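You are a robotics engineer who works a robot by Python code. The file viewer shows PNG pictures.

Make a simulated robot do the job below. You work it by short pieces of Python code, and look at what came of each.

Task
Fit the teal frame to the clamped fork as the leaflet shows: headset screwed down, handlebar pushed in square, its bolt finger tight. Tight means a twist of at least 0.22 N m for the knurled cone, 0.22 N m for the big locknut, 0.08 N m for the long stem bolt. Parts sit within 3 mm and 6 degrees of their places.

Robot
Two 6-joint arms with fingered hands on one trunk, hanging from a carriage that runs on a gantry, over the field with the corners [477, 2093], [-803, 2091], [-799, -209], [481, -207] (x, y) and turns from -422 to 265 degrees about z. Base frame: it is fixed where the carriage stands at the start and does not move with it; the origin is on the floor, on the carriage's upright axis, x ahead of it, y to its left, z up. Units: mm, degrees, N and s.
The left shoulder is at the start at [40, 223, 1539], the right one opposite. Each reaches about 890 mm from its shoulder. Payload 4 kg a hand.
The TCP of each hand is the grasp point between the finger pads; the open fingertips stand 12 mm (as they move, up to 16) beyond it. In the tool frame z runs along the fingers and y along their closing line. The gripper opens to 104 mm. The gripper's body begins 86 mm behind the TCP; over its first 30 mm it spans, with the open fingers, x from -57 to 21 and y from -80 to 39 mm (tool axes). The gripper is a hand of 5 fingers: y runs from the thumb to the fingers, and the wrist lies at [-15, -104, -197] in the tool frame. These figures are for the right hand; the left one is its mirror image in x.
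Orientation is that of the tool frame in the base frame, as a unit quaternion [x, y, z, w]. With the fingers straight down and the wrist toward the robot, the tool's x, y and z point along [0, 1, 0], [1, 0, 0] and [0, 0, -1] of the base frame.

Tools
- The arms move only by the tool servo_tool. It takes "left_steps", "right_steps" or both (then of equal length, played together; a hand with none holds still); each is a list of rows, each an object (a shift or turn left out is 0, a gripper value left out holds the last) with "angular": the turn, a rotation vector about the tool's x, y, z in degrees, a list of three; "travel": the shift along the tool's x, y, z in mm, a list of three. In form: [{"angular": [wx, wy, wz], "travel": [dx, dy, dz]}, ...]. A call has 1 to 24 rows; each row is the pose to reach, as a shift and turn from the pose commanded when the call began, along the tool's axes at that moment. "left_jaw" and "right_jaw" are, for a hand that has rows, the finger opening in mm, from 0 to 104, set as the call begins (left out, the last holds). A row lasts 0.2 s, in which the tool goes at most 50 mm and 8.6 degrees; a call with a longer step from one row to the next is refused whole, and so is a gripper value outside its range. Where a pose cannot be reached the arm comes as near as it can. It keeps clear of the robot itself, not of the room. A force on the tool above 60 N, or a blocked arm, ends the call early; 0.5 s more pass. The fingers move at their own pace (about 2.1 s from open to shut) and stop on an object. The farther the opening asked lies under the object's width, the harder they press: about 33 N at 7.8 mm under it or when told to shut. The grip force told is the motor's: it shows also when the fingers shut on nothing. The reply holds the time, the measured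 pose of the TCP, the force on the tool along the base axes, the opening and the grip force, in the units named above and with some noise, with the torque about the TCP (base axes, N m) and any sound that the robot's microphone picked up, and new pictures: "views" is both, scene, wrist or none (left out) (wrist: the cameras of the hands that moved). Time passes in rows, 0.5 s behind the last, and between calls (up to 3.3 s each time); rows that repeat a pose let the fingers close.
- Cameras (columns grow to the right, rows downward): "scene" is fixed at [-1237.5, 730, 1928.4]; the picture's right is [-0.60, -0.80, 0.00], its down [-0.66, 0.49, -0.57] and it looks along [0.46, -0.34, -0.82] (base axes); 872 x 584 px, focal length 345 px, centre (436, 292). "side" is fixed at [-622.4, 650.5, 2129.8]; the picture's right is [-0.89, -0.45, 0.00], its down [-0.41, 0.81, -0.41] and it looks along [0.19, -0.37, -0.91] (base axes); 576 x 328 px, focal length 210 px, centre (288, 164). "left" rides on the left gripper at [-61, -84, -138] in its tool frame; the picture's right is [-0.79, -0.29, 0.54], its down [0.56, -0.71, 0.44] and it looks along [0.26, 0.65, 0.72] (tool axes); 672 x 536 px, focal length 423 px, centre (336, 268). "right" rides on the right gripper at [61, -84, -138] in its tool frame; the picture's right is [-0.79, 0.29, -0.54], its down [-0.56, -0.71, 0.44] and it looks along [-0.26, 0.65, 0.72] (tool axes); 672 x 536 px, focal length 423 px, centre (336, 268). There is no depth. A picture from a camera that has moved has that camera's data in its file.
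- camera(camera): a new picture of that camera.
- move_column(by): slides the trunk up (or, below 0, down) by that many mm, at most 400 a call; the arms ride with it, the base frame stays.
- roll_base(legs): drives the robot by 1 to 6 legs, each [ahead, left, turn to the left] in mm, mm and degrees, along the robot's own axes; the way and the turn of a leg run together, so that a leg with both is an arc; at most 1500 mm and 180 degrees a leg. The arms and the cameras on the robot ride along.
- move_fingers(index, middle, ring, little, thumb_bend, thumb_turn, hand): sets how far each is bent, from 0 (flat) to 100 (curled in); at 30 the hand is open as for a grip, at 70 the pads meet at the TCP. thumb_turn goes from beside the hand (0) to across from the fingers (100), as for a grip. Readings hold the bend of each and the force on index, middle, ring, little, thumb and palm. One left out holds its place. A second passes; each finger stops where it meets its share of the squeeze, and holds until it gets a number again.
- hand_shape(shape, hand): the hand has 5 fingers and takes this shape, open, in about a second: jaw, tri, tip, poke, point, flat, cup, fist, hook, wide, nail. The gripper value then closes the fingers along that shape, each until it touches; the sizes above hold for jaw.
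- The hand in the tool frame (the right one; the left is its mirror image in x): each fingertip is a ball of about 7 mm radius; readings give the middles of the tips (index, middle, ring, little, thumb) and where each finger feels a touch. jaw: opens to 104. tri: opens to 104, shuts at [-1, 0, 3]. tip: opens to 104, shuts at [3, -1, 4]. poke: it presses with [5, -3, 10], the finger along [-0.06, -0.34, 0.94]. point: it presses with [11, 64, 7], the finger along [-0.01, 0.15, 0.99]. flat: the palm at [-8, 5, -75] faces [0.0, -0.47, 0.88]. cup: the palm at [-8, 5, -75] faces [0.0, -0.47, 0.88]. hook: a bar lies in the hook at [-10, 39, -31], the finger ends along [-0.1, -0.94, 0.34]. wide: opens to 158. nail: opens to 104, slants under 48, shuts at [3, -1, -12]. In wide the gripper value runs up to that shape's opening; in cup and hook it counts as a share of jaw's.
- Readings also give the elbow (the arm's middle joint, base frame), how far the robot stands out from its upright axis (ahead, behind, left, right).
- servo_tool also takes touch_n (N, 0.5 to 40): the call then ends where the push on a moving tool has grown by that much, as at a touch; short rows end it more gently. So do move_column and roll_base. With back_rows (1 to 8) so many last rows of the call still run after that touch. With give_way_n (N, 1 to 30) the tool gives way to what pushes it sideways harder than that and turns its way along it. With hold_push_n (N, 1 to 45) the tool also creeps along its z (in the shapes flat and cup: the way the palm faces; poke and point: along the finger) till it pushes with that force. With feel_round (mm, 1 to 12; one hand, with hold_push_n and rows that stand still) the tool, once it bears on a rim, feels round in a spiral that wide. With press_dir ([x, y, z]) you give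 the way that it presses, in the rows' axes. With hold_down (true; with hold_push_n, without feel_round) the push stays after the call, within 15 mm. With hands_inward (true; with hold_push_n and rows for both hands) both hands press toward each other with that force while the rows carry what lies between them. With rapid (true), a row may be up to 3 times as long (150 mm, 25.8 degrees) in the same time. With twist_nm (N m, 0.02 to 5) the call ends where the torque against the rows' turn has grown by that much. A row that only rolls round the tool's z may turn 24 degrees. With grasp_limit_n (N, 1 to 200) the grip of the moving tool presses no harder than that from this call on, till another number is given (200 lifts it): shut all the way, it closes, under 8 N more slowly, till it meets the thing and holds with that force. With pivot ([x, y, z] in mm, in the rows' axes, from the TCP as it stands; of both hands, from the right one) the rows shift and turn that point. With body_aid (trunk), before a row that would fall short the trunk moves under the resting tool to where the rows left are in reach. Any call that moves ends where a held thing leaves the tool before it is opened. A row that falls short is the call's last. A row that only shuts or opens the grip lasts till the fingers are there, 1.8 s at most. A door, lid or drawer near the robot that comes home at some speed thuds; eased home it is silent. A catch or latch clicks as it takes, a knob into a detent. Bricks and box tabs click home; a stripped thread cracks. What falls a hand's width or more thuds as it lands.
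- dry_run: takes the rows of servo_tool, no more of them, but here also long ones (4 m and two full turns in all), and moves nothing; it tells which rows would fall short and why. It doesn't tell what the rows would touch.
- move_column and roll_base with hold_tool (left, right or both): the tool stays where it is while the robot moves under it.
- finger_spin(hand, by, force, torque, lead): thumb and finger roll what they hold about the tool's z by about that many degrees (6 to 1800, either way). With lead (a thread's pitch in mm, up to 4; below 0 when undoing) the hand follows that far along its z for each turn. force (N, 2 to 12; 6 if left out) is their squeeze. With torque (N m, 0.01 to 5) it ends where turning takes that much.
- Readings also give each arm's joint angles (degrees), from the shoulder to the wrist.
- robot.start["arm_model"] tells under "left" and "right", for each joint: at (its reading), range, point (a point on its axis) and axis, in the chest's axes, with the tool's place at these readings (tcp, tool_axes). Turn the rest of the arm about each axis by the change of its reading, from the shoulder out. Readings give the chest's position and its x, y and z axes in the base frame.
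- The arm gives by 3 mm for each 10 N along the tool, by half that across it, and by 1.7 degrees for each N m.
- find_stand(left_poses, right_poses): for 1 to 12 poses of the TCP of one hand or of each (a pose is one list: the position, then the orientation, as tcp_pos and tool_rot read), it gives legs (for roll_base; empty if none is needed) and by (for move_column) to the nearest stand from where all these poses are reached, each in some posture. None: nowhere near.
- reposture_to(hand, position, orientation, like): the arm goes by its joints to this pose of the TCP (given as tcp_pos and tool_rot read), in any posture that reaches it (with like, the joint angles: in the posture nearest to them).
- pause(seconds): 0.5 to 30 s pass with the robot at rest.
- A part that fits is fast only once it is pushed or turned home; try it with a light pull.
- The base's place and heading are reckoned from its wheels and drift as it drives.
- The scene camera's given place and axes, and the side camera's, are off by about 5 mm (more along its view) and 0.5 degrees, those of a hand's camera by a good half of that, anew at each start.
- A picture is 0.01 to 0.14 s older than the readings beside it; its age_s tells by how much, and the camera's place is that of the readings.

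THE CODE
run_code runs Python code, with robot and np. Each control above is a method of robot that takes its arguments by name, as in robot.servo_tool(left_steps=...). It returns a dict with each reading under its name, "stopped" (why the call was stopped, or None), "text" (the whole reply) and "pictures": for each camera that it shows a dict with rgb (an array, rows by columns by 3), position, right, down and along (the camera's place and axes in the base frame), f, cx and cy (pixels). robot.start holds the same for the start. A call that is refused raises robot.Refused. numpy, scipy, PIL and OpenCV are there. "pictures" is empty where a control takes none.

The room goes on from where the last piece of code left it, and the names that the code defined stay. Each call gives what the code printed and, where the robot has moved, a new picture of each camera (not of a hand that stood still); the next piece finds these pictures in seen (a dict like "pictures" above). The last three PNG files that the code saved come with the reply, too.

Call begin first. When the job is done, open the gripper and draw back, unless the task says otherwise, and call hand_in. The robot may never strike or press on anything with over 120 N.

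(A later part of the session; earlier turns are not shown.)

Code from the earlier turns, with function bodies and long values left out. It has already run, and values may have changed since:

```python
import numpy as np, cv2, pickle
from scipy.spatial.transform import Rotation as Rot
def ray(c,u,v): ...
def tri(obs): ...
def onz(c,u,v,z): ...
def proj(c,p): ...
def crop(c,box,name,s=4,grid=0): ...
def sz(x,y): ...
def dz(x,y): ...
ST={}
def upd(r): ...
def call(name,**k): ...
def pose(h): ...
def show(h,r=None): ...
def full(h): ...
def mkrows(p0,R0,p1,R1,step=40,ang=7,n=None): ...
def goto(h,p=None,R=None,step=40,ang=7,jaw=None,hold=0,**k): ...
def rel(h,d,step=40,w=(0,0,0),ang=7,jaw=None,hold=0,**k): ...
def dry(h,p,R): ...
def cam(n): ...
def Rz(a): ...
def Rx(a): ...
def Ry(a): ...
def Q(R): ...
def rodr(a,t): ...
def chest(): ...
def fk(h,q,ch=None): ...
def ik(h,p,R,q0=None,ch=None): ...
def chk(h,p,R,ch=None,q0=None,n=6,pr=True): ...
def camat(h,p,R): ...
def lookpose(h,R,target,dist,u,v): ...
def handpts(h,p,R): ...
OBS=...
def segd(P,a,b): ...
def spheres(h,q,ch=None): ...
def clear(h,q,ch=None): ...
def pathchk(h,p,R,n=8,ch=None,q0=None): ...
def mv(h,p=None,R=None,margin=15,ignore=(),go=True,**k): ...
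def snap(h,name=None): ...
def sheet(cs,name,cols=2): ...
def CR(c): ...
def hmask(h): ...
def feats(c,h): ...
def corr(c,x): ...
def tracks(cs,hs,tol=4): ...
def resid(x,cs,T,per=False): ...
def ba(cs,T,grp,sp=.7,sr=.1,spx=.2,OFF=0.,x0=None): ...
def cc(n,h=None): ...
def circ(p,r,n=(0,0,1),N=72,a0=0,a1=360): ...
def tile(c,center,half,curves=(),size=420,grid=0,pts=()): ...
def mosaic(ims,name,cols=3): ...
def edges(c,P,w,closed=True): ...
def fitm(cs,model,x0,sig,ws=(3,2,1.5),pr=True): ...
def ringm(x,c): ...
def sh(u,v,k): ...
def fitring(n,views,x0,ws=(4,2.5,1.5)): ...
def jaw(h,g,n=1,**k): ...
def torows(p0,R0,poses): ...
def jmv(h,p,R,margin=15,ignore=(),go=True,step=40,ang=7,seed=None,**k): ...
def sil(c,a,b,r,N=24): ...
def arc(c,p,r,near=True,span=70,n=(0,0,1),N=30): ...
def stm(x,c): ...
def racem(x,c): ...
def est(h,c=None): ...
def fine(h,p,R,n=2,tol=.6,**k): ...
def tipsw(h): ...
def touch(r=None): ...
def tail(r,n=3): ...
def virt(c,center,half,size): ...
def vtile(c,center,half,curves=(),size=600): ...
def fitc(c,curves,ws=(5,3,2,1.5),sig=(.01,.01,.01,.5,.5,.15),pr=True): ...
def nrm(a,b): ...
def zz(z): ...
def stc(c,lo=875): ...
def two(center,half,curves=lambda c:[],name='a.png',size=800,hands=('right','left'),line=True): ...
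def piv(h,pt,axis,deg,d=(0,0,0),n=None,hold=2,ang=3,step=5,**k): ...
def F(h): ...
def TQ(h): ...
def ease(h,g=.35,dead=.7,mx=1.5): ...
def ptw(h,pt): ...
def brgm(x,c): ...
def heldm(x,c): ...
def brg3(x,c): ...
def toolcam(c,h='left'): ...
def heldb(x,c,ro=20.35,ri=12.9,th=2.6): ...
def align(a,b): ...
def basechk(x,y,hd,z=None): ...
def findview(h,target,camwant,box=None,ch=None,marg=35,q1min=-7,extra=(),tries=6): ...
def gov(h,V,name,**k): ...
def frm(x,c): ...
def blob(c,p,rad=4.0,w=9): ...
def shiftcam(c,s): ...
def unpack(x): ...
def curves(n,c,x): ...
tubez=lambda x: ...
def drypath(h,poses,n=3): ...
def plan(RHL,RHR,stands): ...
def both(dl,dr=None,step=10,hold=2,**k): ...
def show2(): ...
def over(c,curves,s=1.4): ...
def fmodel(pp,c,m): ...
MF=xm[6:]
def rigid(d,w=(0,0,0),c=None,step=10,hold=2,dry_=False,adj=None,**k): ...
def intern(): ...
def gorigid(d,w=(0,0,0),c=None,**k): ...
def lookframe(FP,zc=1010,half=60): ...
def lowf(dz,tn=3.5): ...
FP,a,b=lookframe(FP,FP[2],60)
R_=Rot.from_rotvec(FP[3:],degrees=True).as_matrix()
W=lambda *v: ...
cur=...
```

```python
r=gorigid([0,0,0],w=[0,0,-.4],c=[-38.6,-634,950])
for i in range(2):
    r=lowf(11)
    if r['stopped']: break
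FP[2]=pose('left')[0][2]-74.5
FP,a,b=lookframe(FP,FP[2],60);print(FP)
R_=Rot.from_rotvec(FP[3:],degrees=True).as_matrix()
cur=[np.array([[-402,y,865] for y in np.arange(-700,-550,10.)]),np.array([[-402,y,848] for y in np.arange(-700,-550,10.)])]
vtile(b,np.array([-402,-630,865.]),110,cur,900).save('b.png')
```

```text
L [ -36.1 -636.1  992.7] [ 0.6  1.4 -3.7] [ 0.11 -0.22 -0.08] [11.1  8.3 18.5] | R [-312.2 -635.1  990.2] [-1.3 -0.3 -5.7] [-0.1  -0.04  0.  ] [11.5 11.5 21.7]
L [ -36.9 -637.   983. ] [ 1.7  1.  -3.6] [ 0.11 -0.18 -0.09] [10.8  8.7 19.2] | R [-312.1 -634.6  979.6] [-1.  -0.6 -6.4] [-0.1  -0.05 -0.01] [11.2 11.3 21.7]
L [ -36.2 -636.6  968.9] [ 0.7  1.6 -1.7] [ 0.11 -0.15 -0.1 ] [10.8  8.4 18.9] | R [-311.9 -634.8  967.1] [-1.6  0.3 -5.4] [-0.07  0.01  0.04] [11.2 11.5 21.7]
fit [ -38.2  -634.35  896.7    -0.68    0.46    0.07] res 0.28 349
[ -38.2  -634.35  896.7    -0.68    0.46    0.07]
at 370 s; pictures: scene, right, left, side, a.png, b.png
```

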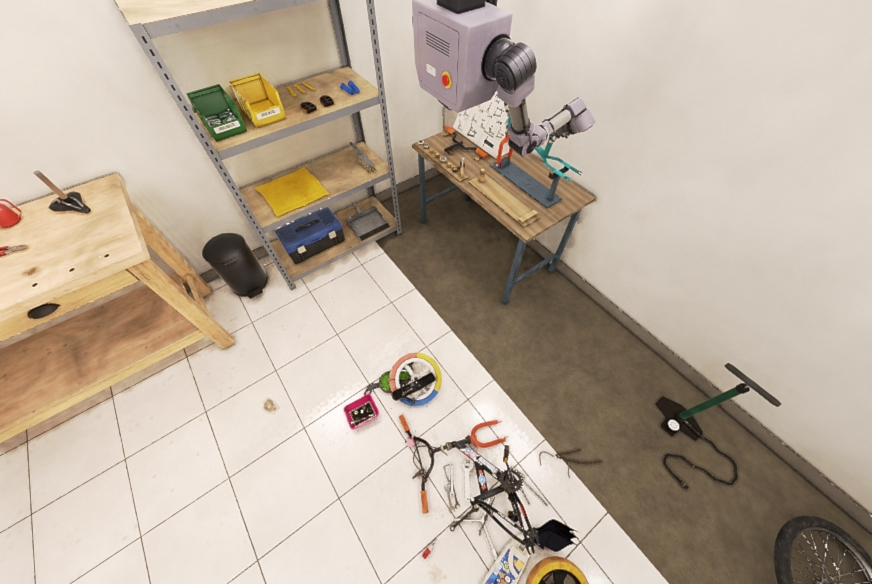

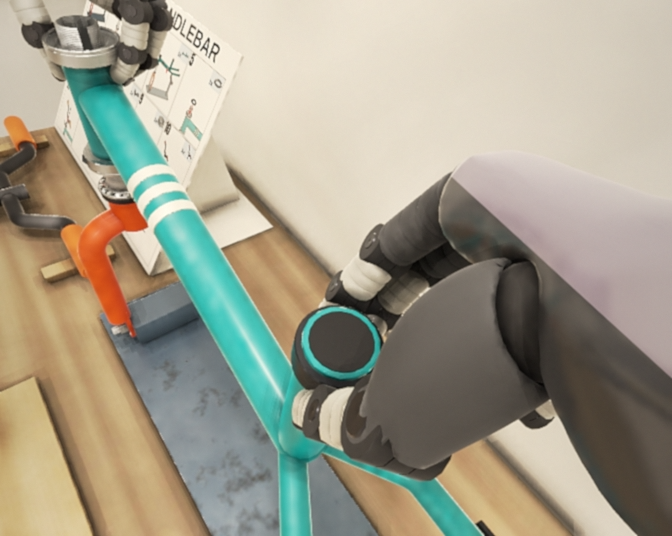

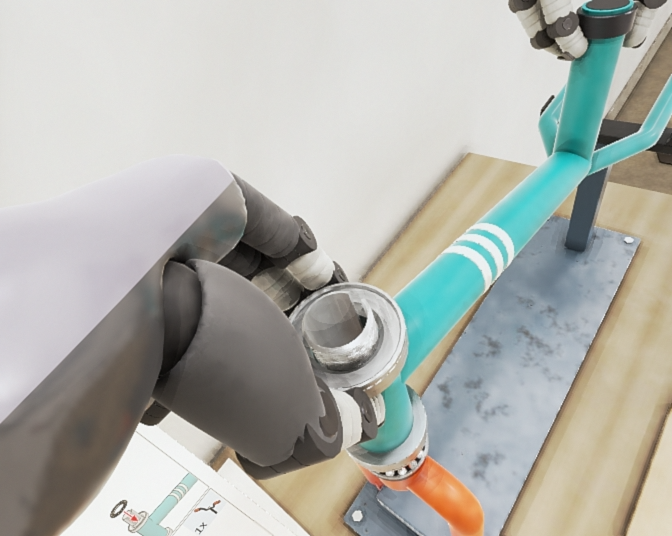

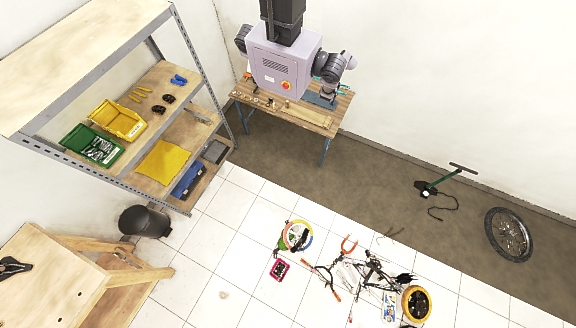

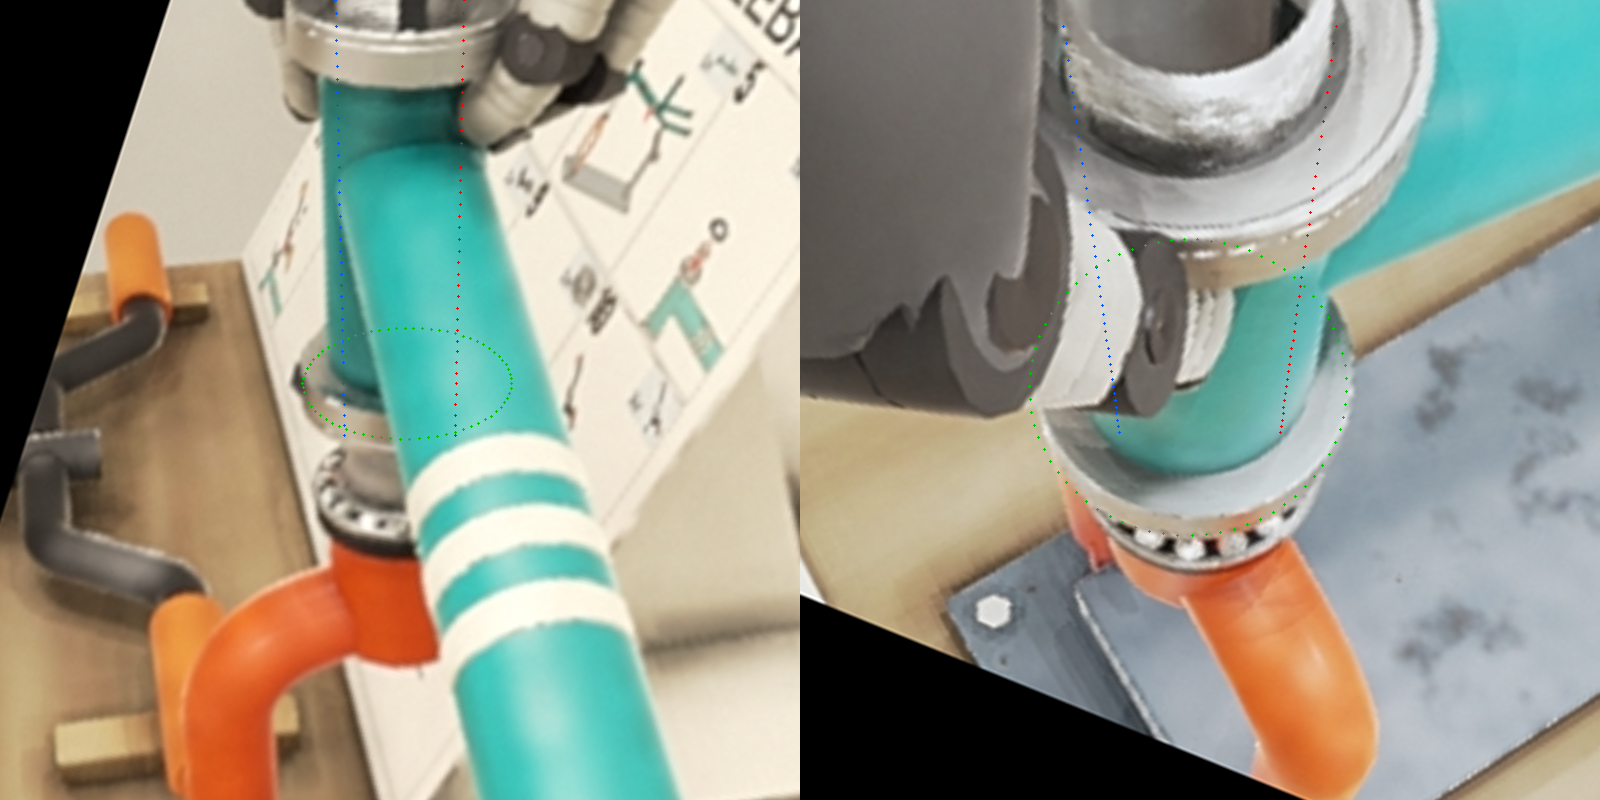

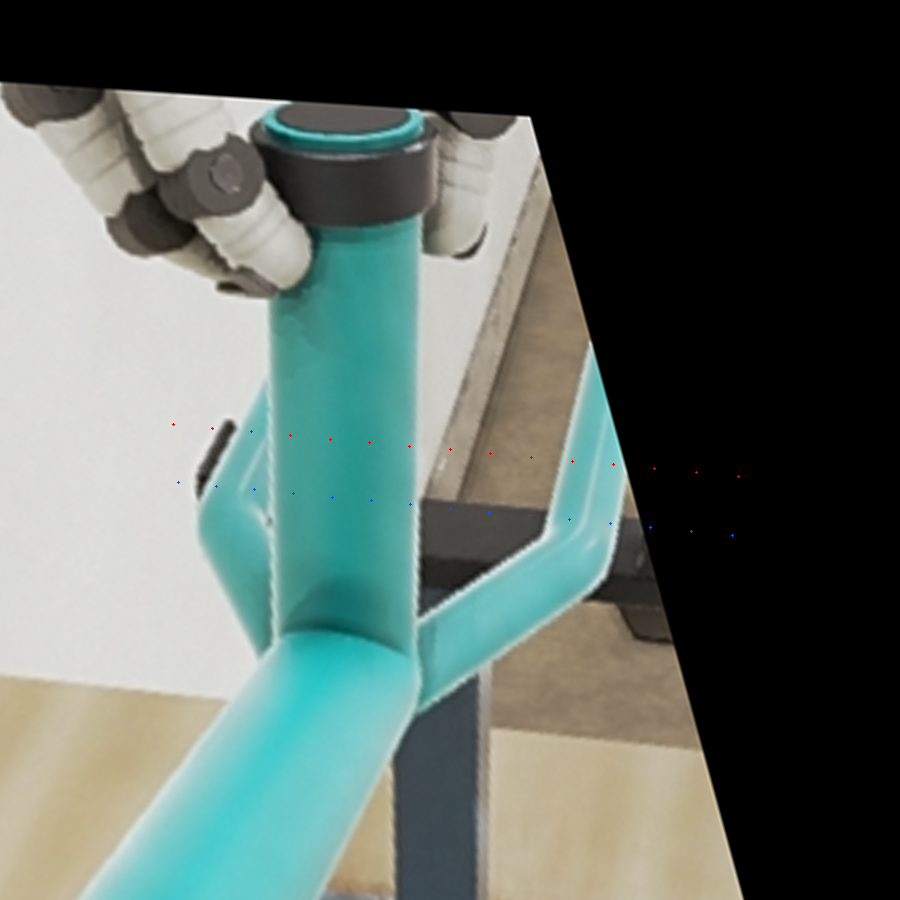

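```python
for i in range(4):
    r=lowf(8,3.0)
    if r['stopped']: break
FP[2]=pose('left')[0][2]-74.5
FP,a,b=lookframe(FP,FP[2],50);print(FP)
vtile(b,np.array([-402,-630,865.]),110,cur,900).save('b.png')
```

```text
L [ -36.4 -634.9  962.2] [ 3.3  1.1 -3.3] [ 0.14 -0.2  -0.09] [10.4  8.5 18.8] | R [-313.3 -634.8  960.6] [-3.1 -0.2 -5.7] [-0.08 -0.03  0.  ] [10.7 11.6 22.2]
L [ -37.4 -634.9  955.3] [ 2.3  0.1 -3.2] [ 0.12 -0.18 -0.08] [10.1  8.4 18.3] | R [-314.  -632.8  952.4] [-0.9 -0.9 -5.5] [-0.08 -0.03 -0.02] [11.1 11.7 21.9]
STOP stopped in row 7 (right hand): the force on the tool changed by as much as was asked; the commanded pose now lies on the
L [ -36.5 -635.5  948.8] [ 0.  -1.1 -2.9] [ 0.08 -0.18 -0.08] [10.7  9.  17.6] | R [-313.  -635.2  946.1] [-0.2 -1.3 -6.1] [-0.09 -0.01  0.06] [11.7 11.6 21.6]
fit [ -39.29 -632.95  873.9    -0.65    0.52    0.15] res 0.4 336
[ -39.29 -632.95  873.9    -0.65    0.52    0.15]
at 375 s; pictures: scene, right, left, side, a.png, b.png
```

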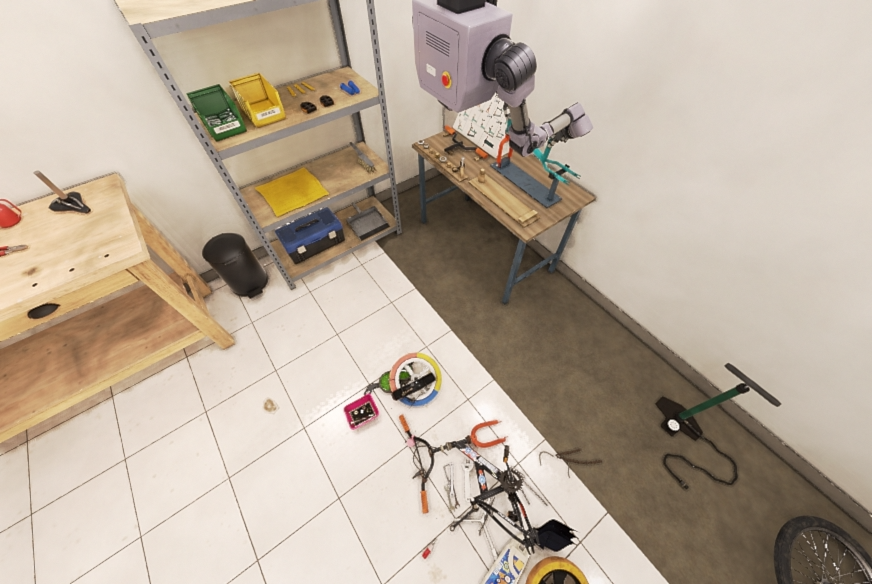

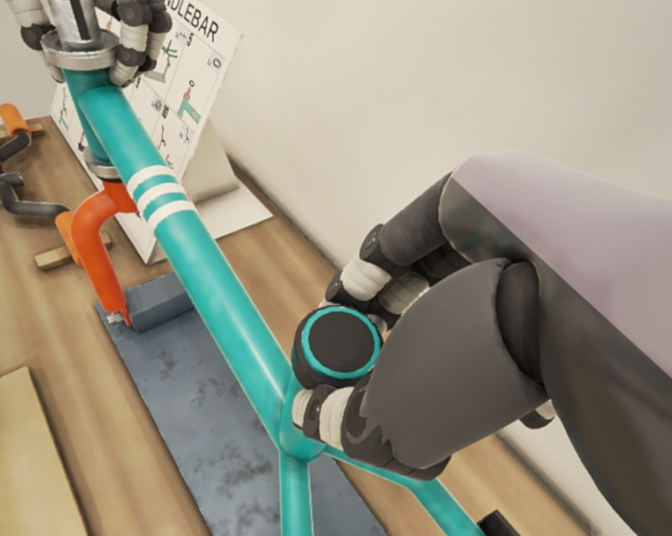

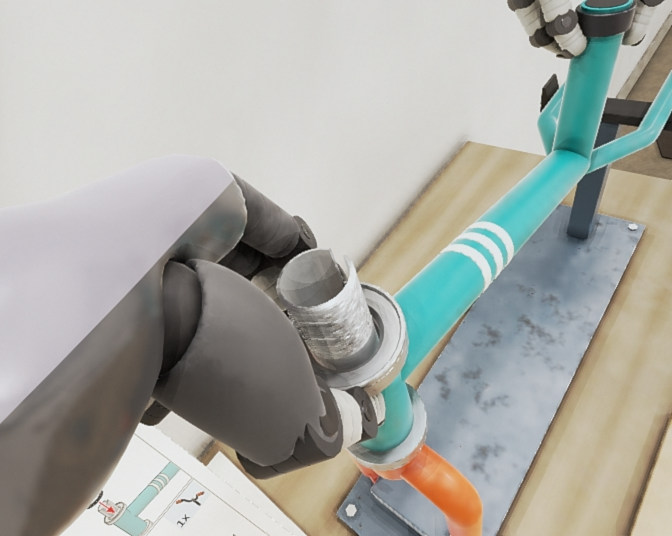

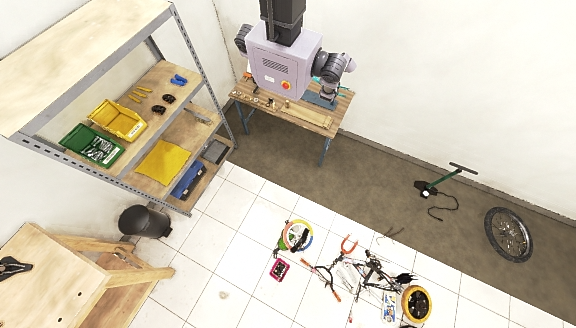

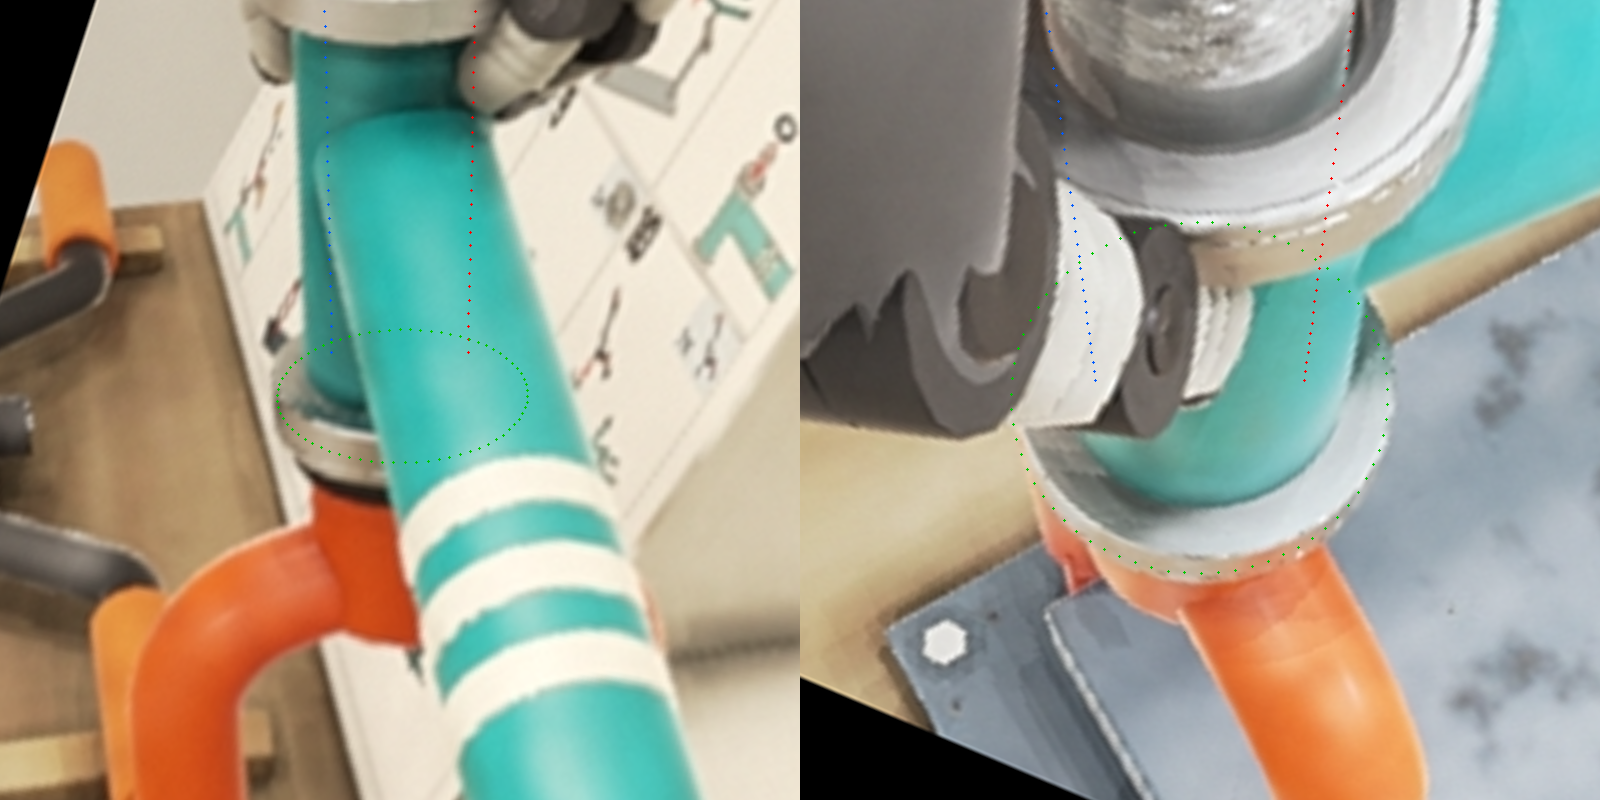

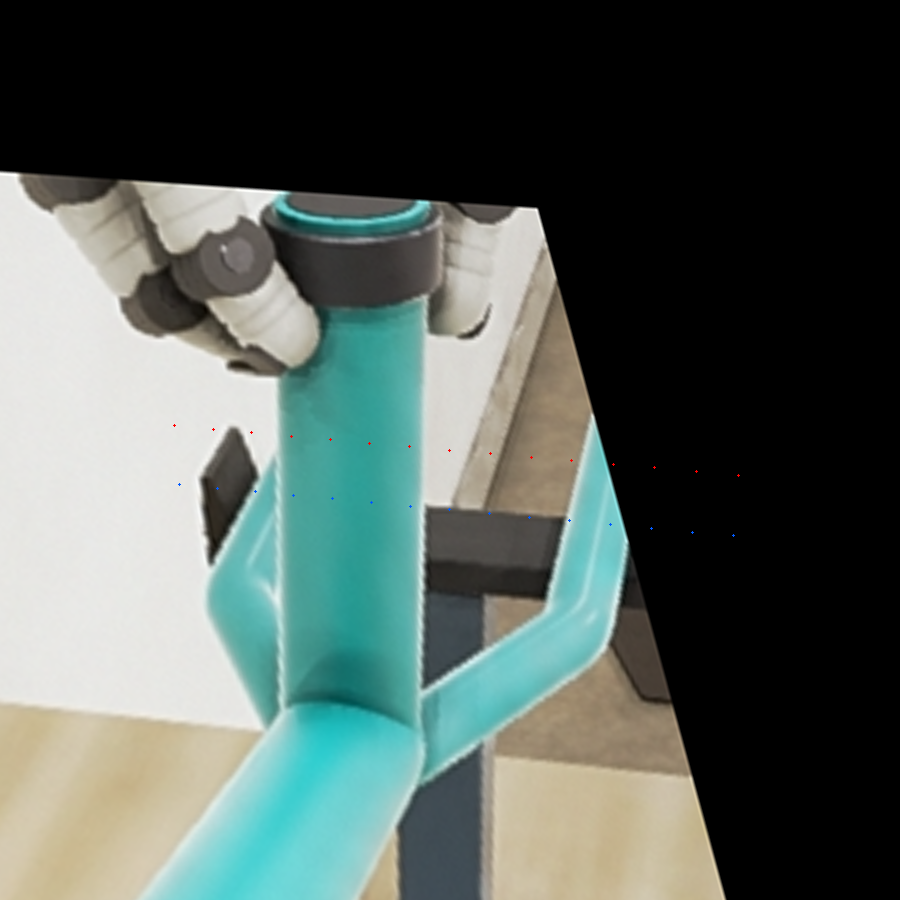

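```python
for i in range(5):
    dl=-1.5 if F('left')[2]<0.5 else 0; dr=-1.5 if F('right')[2]<0.5 else 0
    if dl==0 and dr==0: break
    r=both([0,0,dl],[0,0,dr],hold=3);show2()
FP[2]=pose('left')[0][2]-74.5
FP,a,b=lookframe(FP,FP[2],50);print(FP)
vtile(b,np.array([-402,-630,865.]),110,cur,900).save('b.png')
```

```text
L [ -37.  -635.2  948. ] [ 1.6 -0.5  1.8] [ 0.09 -0.19 -0.11] [ 9.4  8.6 17.8] | R [-312.8 -635.3  945.7] [-1.3  0.1 -1.8] [-0.08 -0.02  0.01] [11.7 11.6 21.9]
L [ -36.9 -635.1  947.9] [1.7 1.2 1.7] [ 0.11 -0.15 -0.07] [ 9.4  8.6 18.3] | R [-312.7 -634.8  945.6] [0.  0.5 3.1] [-0.08 -0.04  0.03] [12.1 11.7 22.6]
fit [ -39.12 -632.69  874.8    -0.82    0.52    0.33] res 0.29 331
[ -39.12 -632.69  874.8    -0.82    0.52    0.33]
at 378 s; pictures: scene, side, a.png, b.png
```

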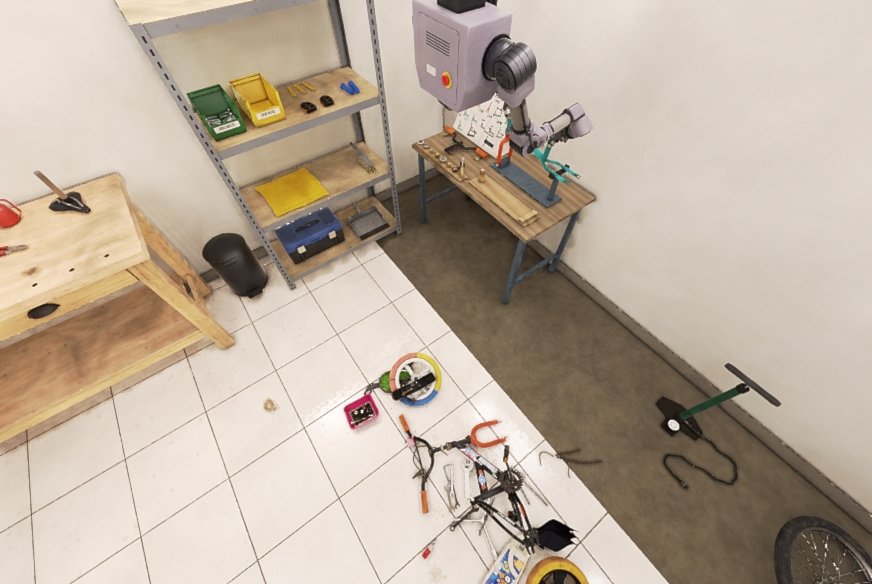

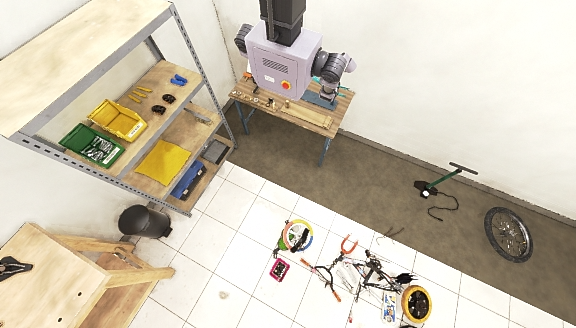

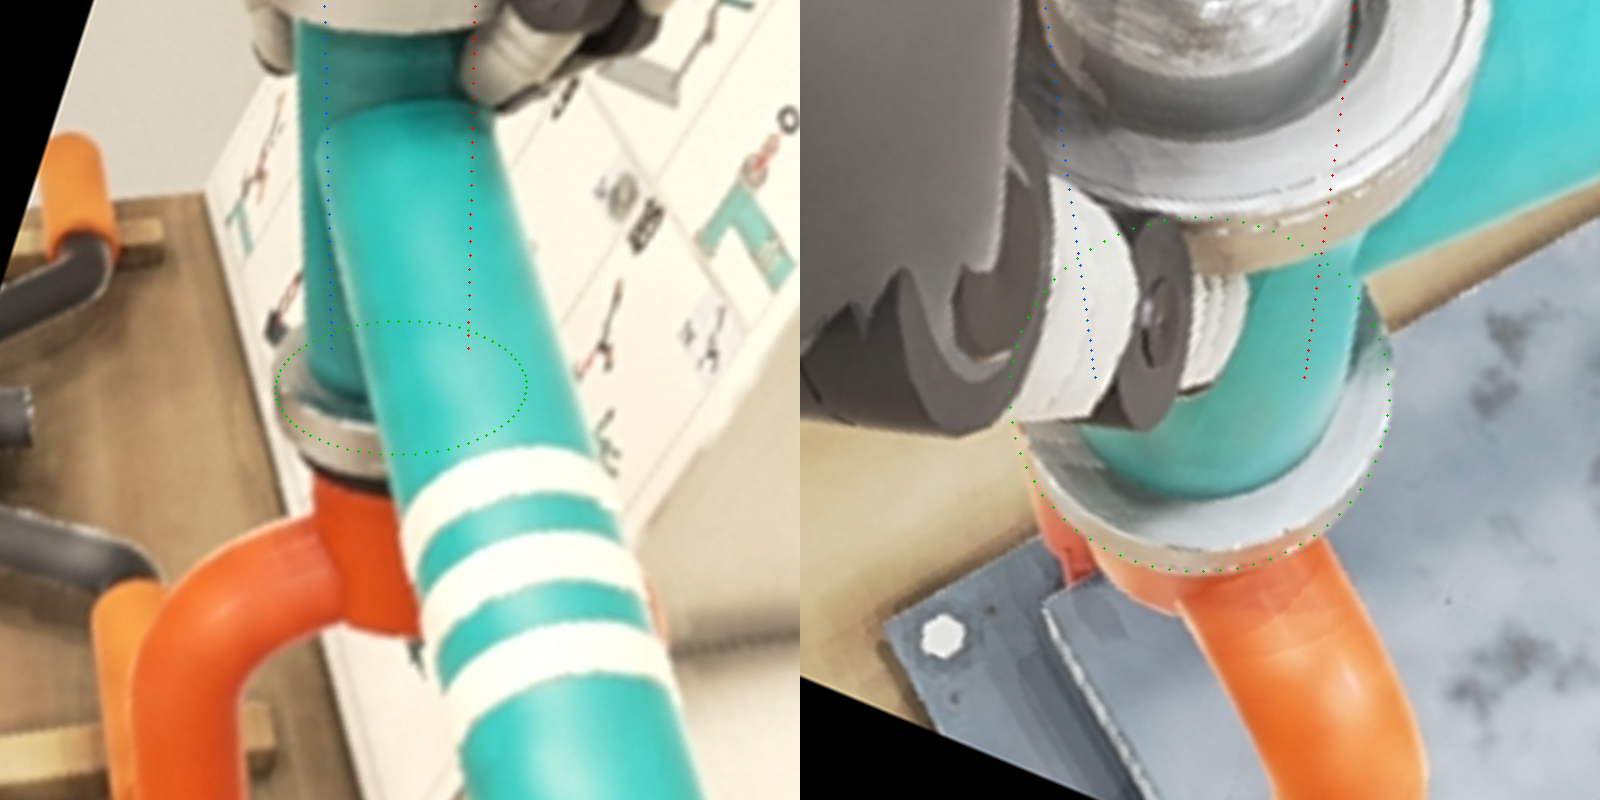

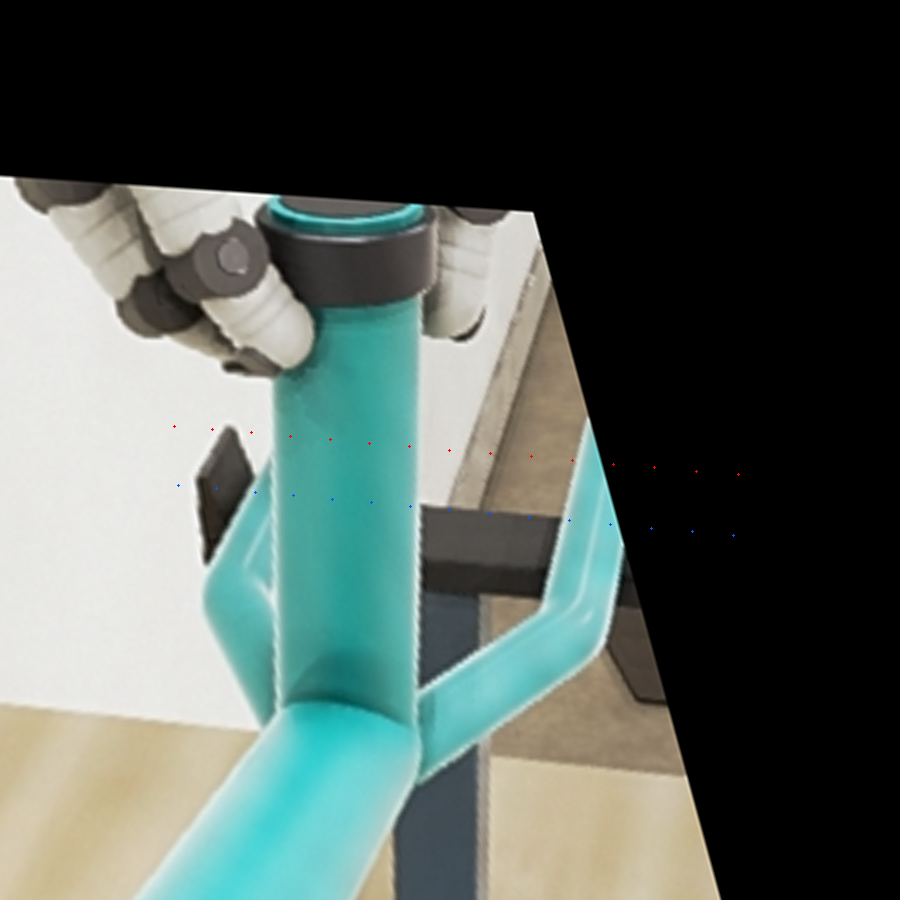

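```python
print(ST['left'].keys() if 'left' in ST else ST.keys())
full('left');full('right')
r=both([0,0,.5],[0,0,1],hold=2);show2()
r=jaw('left',70,4);show2()
r=jaw('right',66,4);show2()
FP,a,b=lookframe(FP,FP[2]+40,50);print(FP)
```

```text
dict_keys(['stopped', 'text', 'clock', 'left_tcp_pos', 'left_tool_rot', 'left_ft_force', 'left_wrist_torque', 'left_finger_gap', 'left_gripper_force', 'left_shape', 'left_bend', 'left_finger forces', 'left_fingertips', 'left_joint angles', 'left_elbow', 'right_tcp_pos', 'right_tool_rot', 'right_ft_force', 'right_wrist_torque', 'right_finger_gap', 'right_gripper_force', 'right_shape', 'right_bend', 'right_finger forces', 'right_fingertips', 'right_joint angles', 'right_elbow', 'trunk travel left (down, up)', 'robot x, y, heading', 'stands out', 'chest position', 'chest axes', 'arm_model', "left joints allow a turn about the tool's z of", 'left hand out of reach, approached as far as the arm can', "right joints allow a turn about the tool's z of", 'right hand out of reach, approached as far as the arm can', 'left_mean force', 'right_mean force', 'stopped in row 3 (left hand)', 'left_touch', 'stopped in row 5 (left hand)', 'right_touch', 'stopped in row 4 (right hand)', 'stopped in row 7 (right hand)', 'heard'])
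left p [ -36.9 -635.1  947.9] F [1.7 1.2 1.7] T [ 0.11 -0.15 -0.07] gap 25.9 grip 21.8 ff [9.4, 8.6, 0.0, 0.0, 18.3, 0.0] stop None
  axes x [ 0.77 -0.54 -0.35] y [-0.56 -0.82  0.04] z [-0.31  0.16 -0.94] q [18.4, 7.1, 0.0, 81.6, 44.2, -77.1, -29.8] elbow [34.6, -273.9, 1134.8]
  tips [[-7.6, 18.8, 2.4], [10.1, 17.6, 3.0], [26.6, -5.9, -65.3], [42.8, -7.3, -71.1], [0.3, -21.6, 1.8]] bend [61.0, 63.0, 100.0, 100.0, 57.0, 100.0]
right p [-312.7 -634.8  945.6] F [0.  0.5 3.1] T [-0.08 -0.04  0.03] gap 16.9 grip 22.0 ff [12.1, 11.7, 0.1, 0.1, 22.6, 0.1] stop None
  axes x [0.71 0.53 0.47] y [ 0.58 -0.81  0.03] z [ 0.4   0.25 -0.88] q [21.1, -4.6, 0.0, 76.4, 38.1, -77.6, -27.2] elbow [-424.9, -289.2, 1140.5]
  tips [[6.9, 14.9, 4.2], [-10.4, 15.1, 3.1], [-27.2, -5.3, -65.5], [-42.8, -7.5, -69.6], [1.3, -19.5, 3.3]] bend [63.0, 64.0, 100.0, 100.0, 60.0, 100.0]
L [ -36.9 -635.1  947.9] [0.5 0.2 0.7] [ 0.13 -0.16 -0.07] [10.4  8.4 18.4] | R [-312.7 -634.8  945.7] [-0.6  0.6  0.4] [-0.08  0.01  0.  ] [12.2 10.9 21.9]
L [ -37.  -635.   946.8] [-0.3 -0.3  0.5] [ 0.   -0.02 -0.01] [0.  0.  0.1] | R [-312.8 -634.7  945.8] [0.2 0.  0.2] [-0.08 -0.02  0.  ] [12.5 11.  21.5]
L [ -37.  -634.7  946.6] [ 0.3  0.5 -0.7] [ 0.   -0.02 -0.02] [0. 0. 0.] | R [-314.3 -632.4  947.1] [0.  0.2 0.6] [ 0.   -0.03  0.01] [0.  0.1 0. ]
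fit [ -40.93 -632.56  872.65   -0.33    1.04   -0.07] res 0.28 332
[ -40.93 -632.56  872.65   -0.33    1.04   -0.07]
at 386 s; pictures: scene, right, left, side, a.png
```

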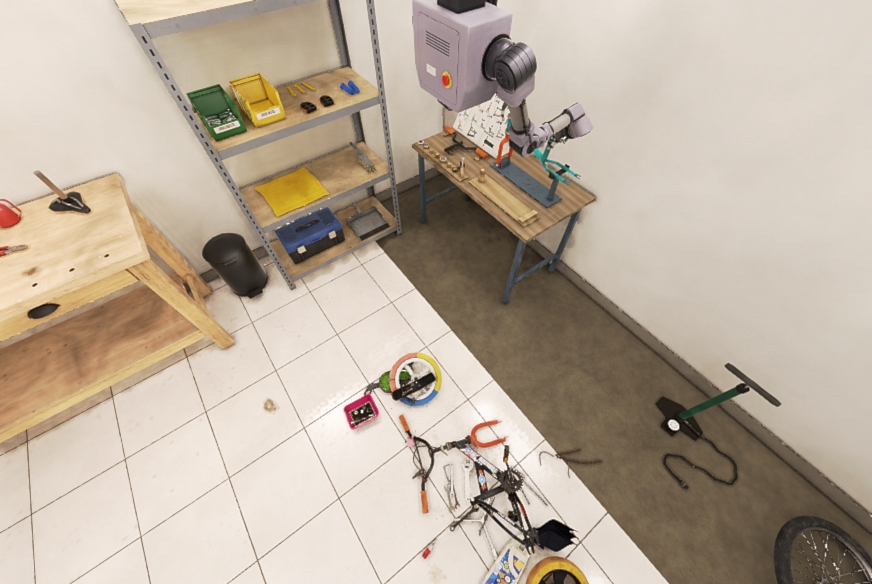

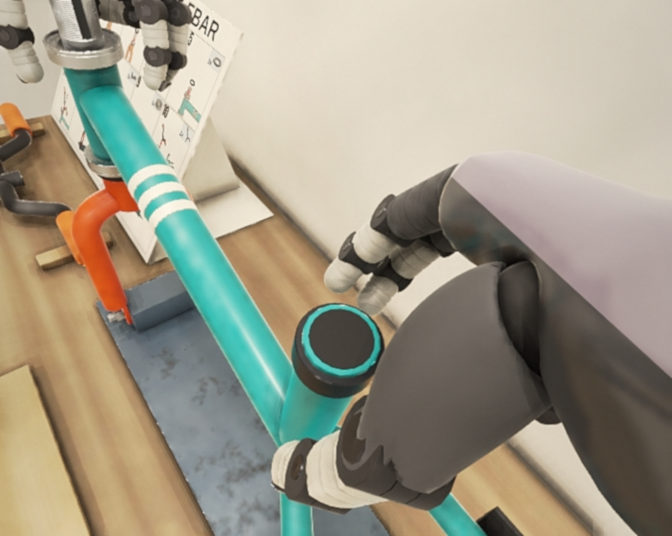

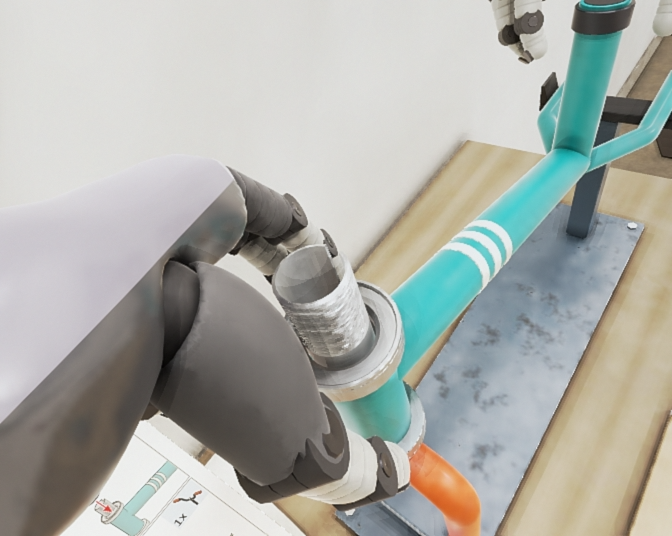

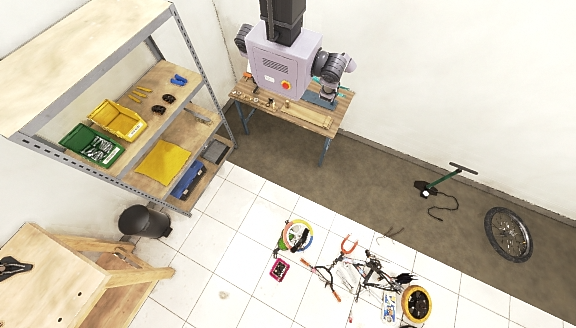

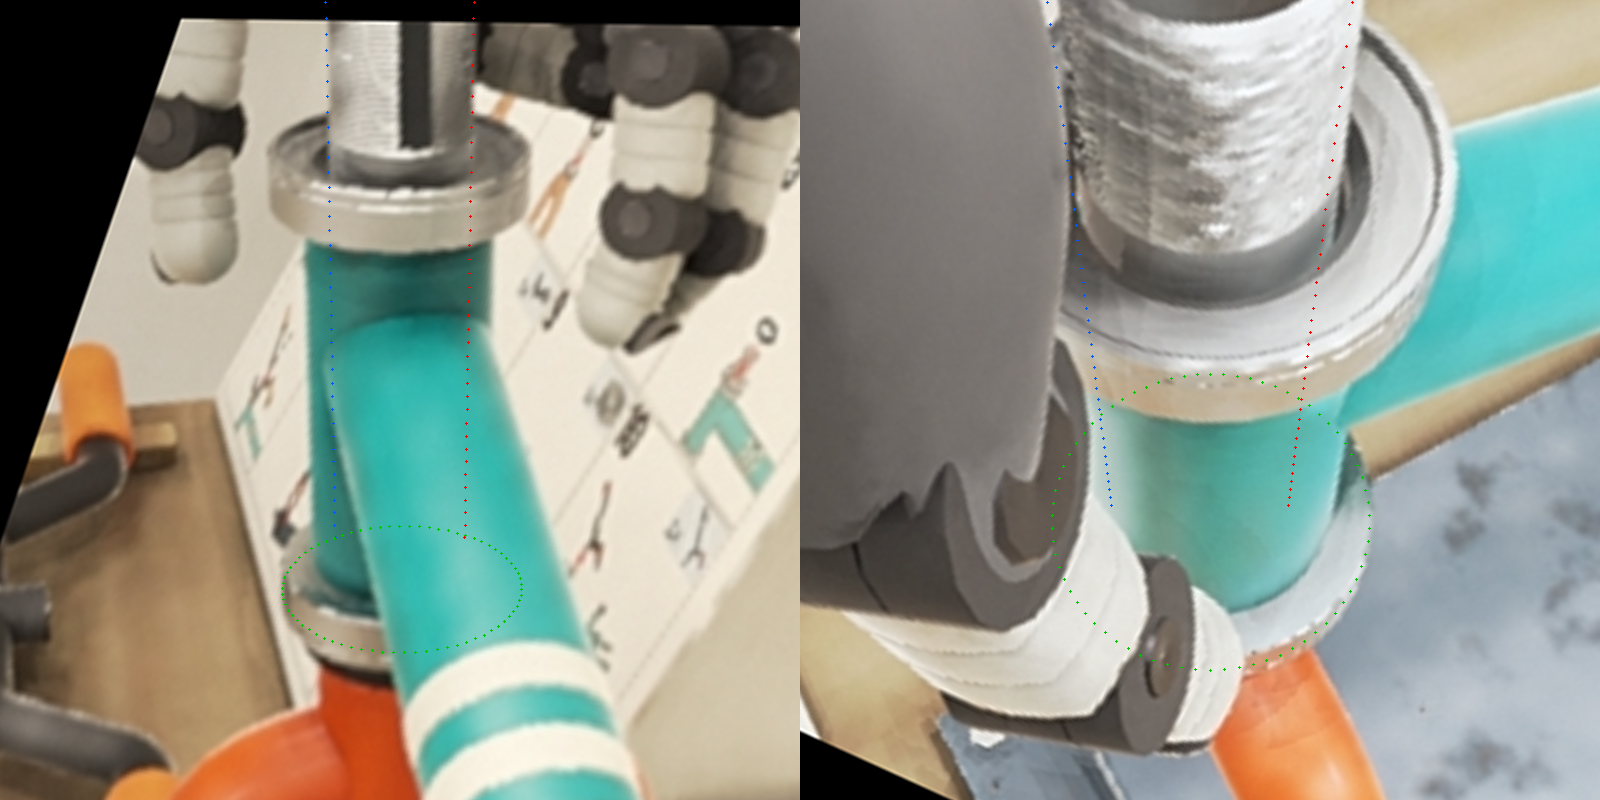

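```python
r=both([0,0,40],[0,0,40],step=5,touch_n=4);show2()
if not r['stopped']:
    r=both([10,0,70],[-10,0,70],step=15);show2()
print({k:v for k,v in OBS.items()} if isinstance(OBS,dict) else OBS)
```

```text
L [ -36.6 -634.   985.4] [ 0.3  1.1 -0.4] [-0.01  0.   -0.01] [0. 0. 0.] | R [-314.8 -632.7  983.4] [ 0.  -0.8 -0.2] [ 0.03 -0.01  0.01] [0. 0. 0.]
L [ -26.5 -635.4 1056.7] [0.3 0.1 0.1] [ 0.   -0.02  0.01] [0. 0. 0.] | R [-323.2 -634.1 1052.7] [ 0.5 -0.5 -0.1] [ 0.02  0.01 -0.03] [0. 0. 0.]
{'fork': ([-38, -631, 860], [-38, -631, 988], 14), 'legA': ([-38, -582, 680], [-38, -582, 830], 14), 'legB': ([-38, -680, 680], [-38, -680, 830], 14), 'bolt': ([18, -365, 660], [18, -365, 808], 8), 'head': ([-75, -433, 660], [-75, -433, 805], 24), 'tube': ([-75, -432, 781], [-340, -432, 698], 15), 'seat': ([-340, -433, 698], [-352, -433, 800], 17), 'rest': ([-401, -572, 850], [-401, -692, 850], 20), 'bar': ([75, -588, 680], [450, -588, 680], 13), 'stem': ([261, -435, 680], [261, -560, 680], 12)}
at 389 s; pictures: scene, right, left, side
```

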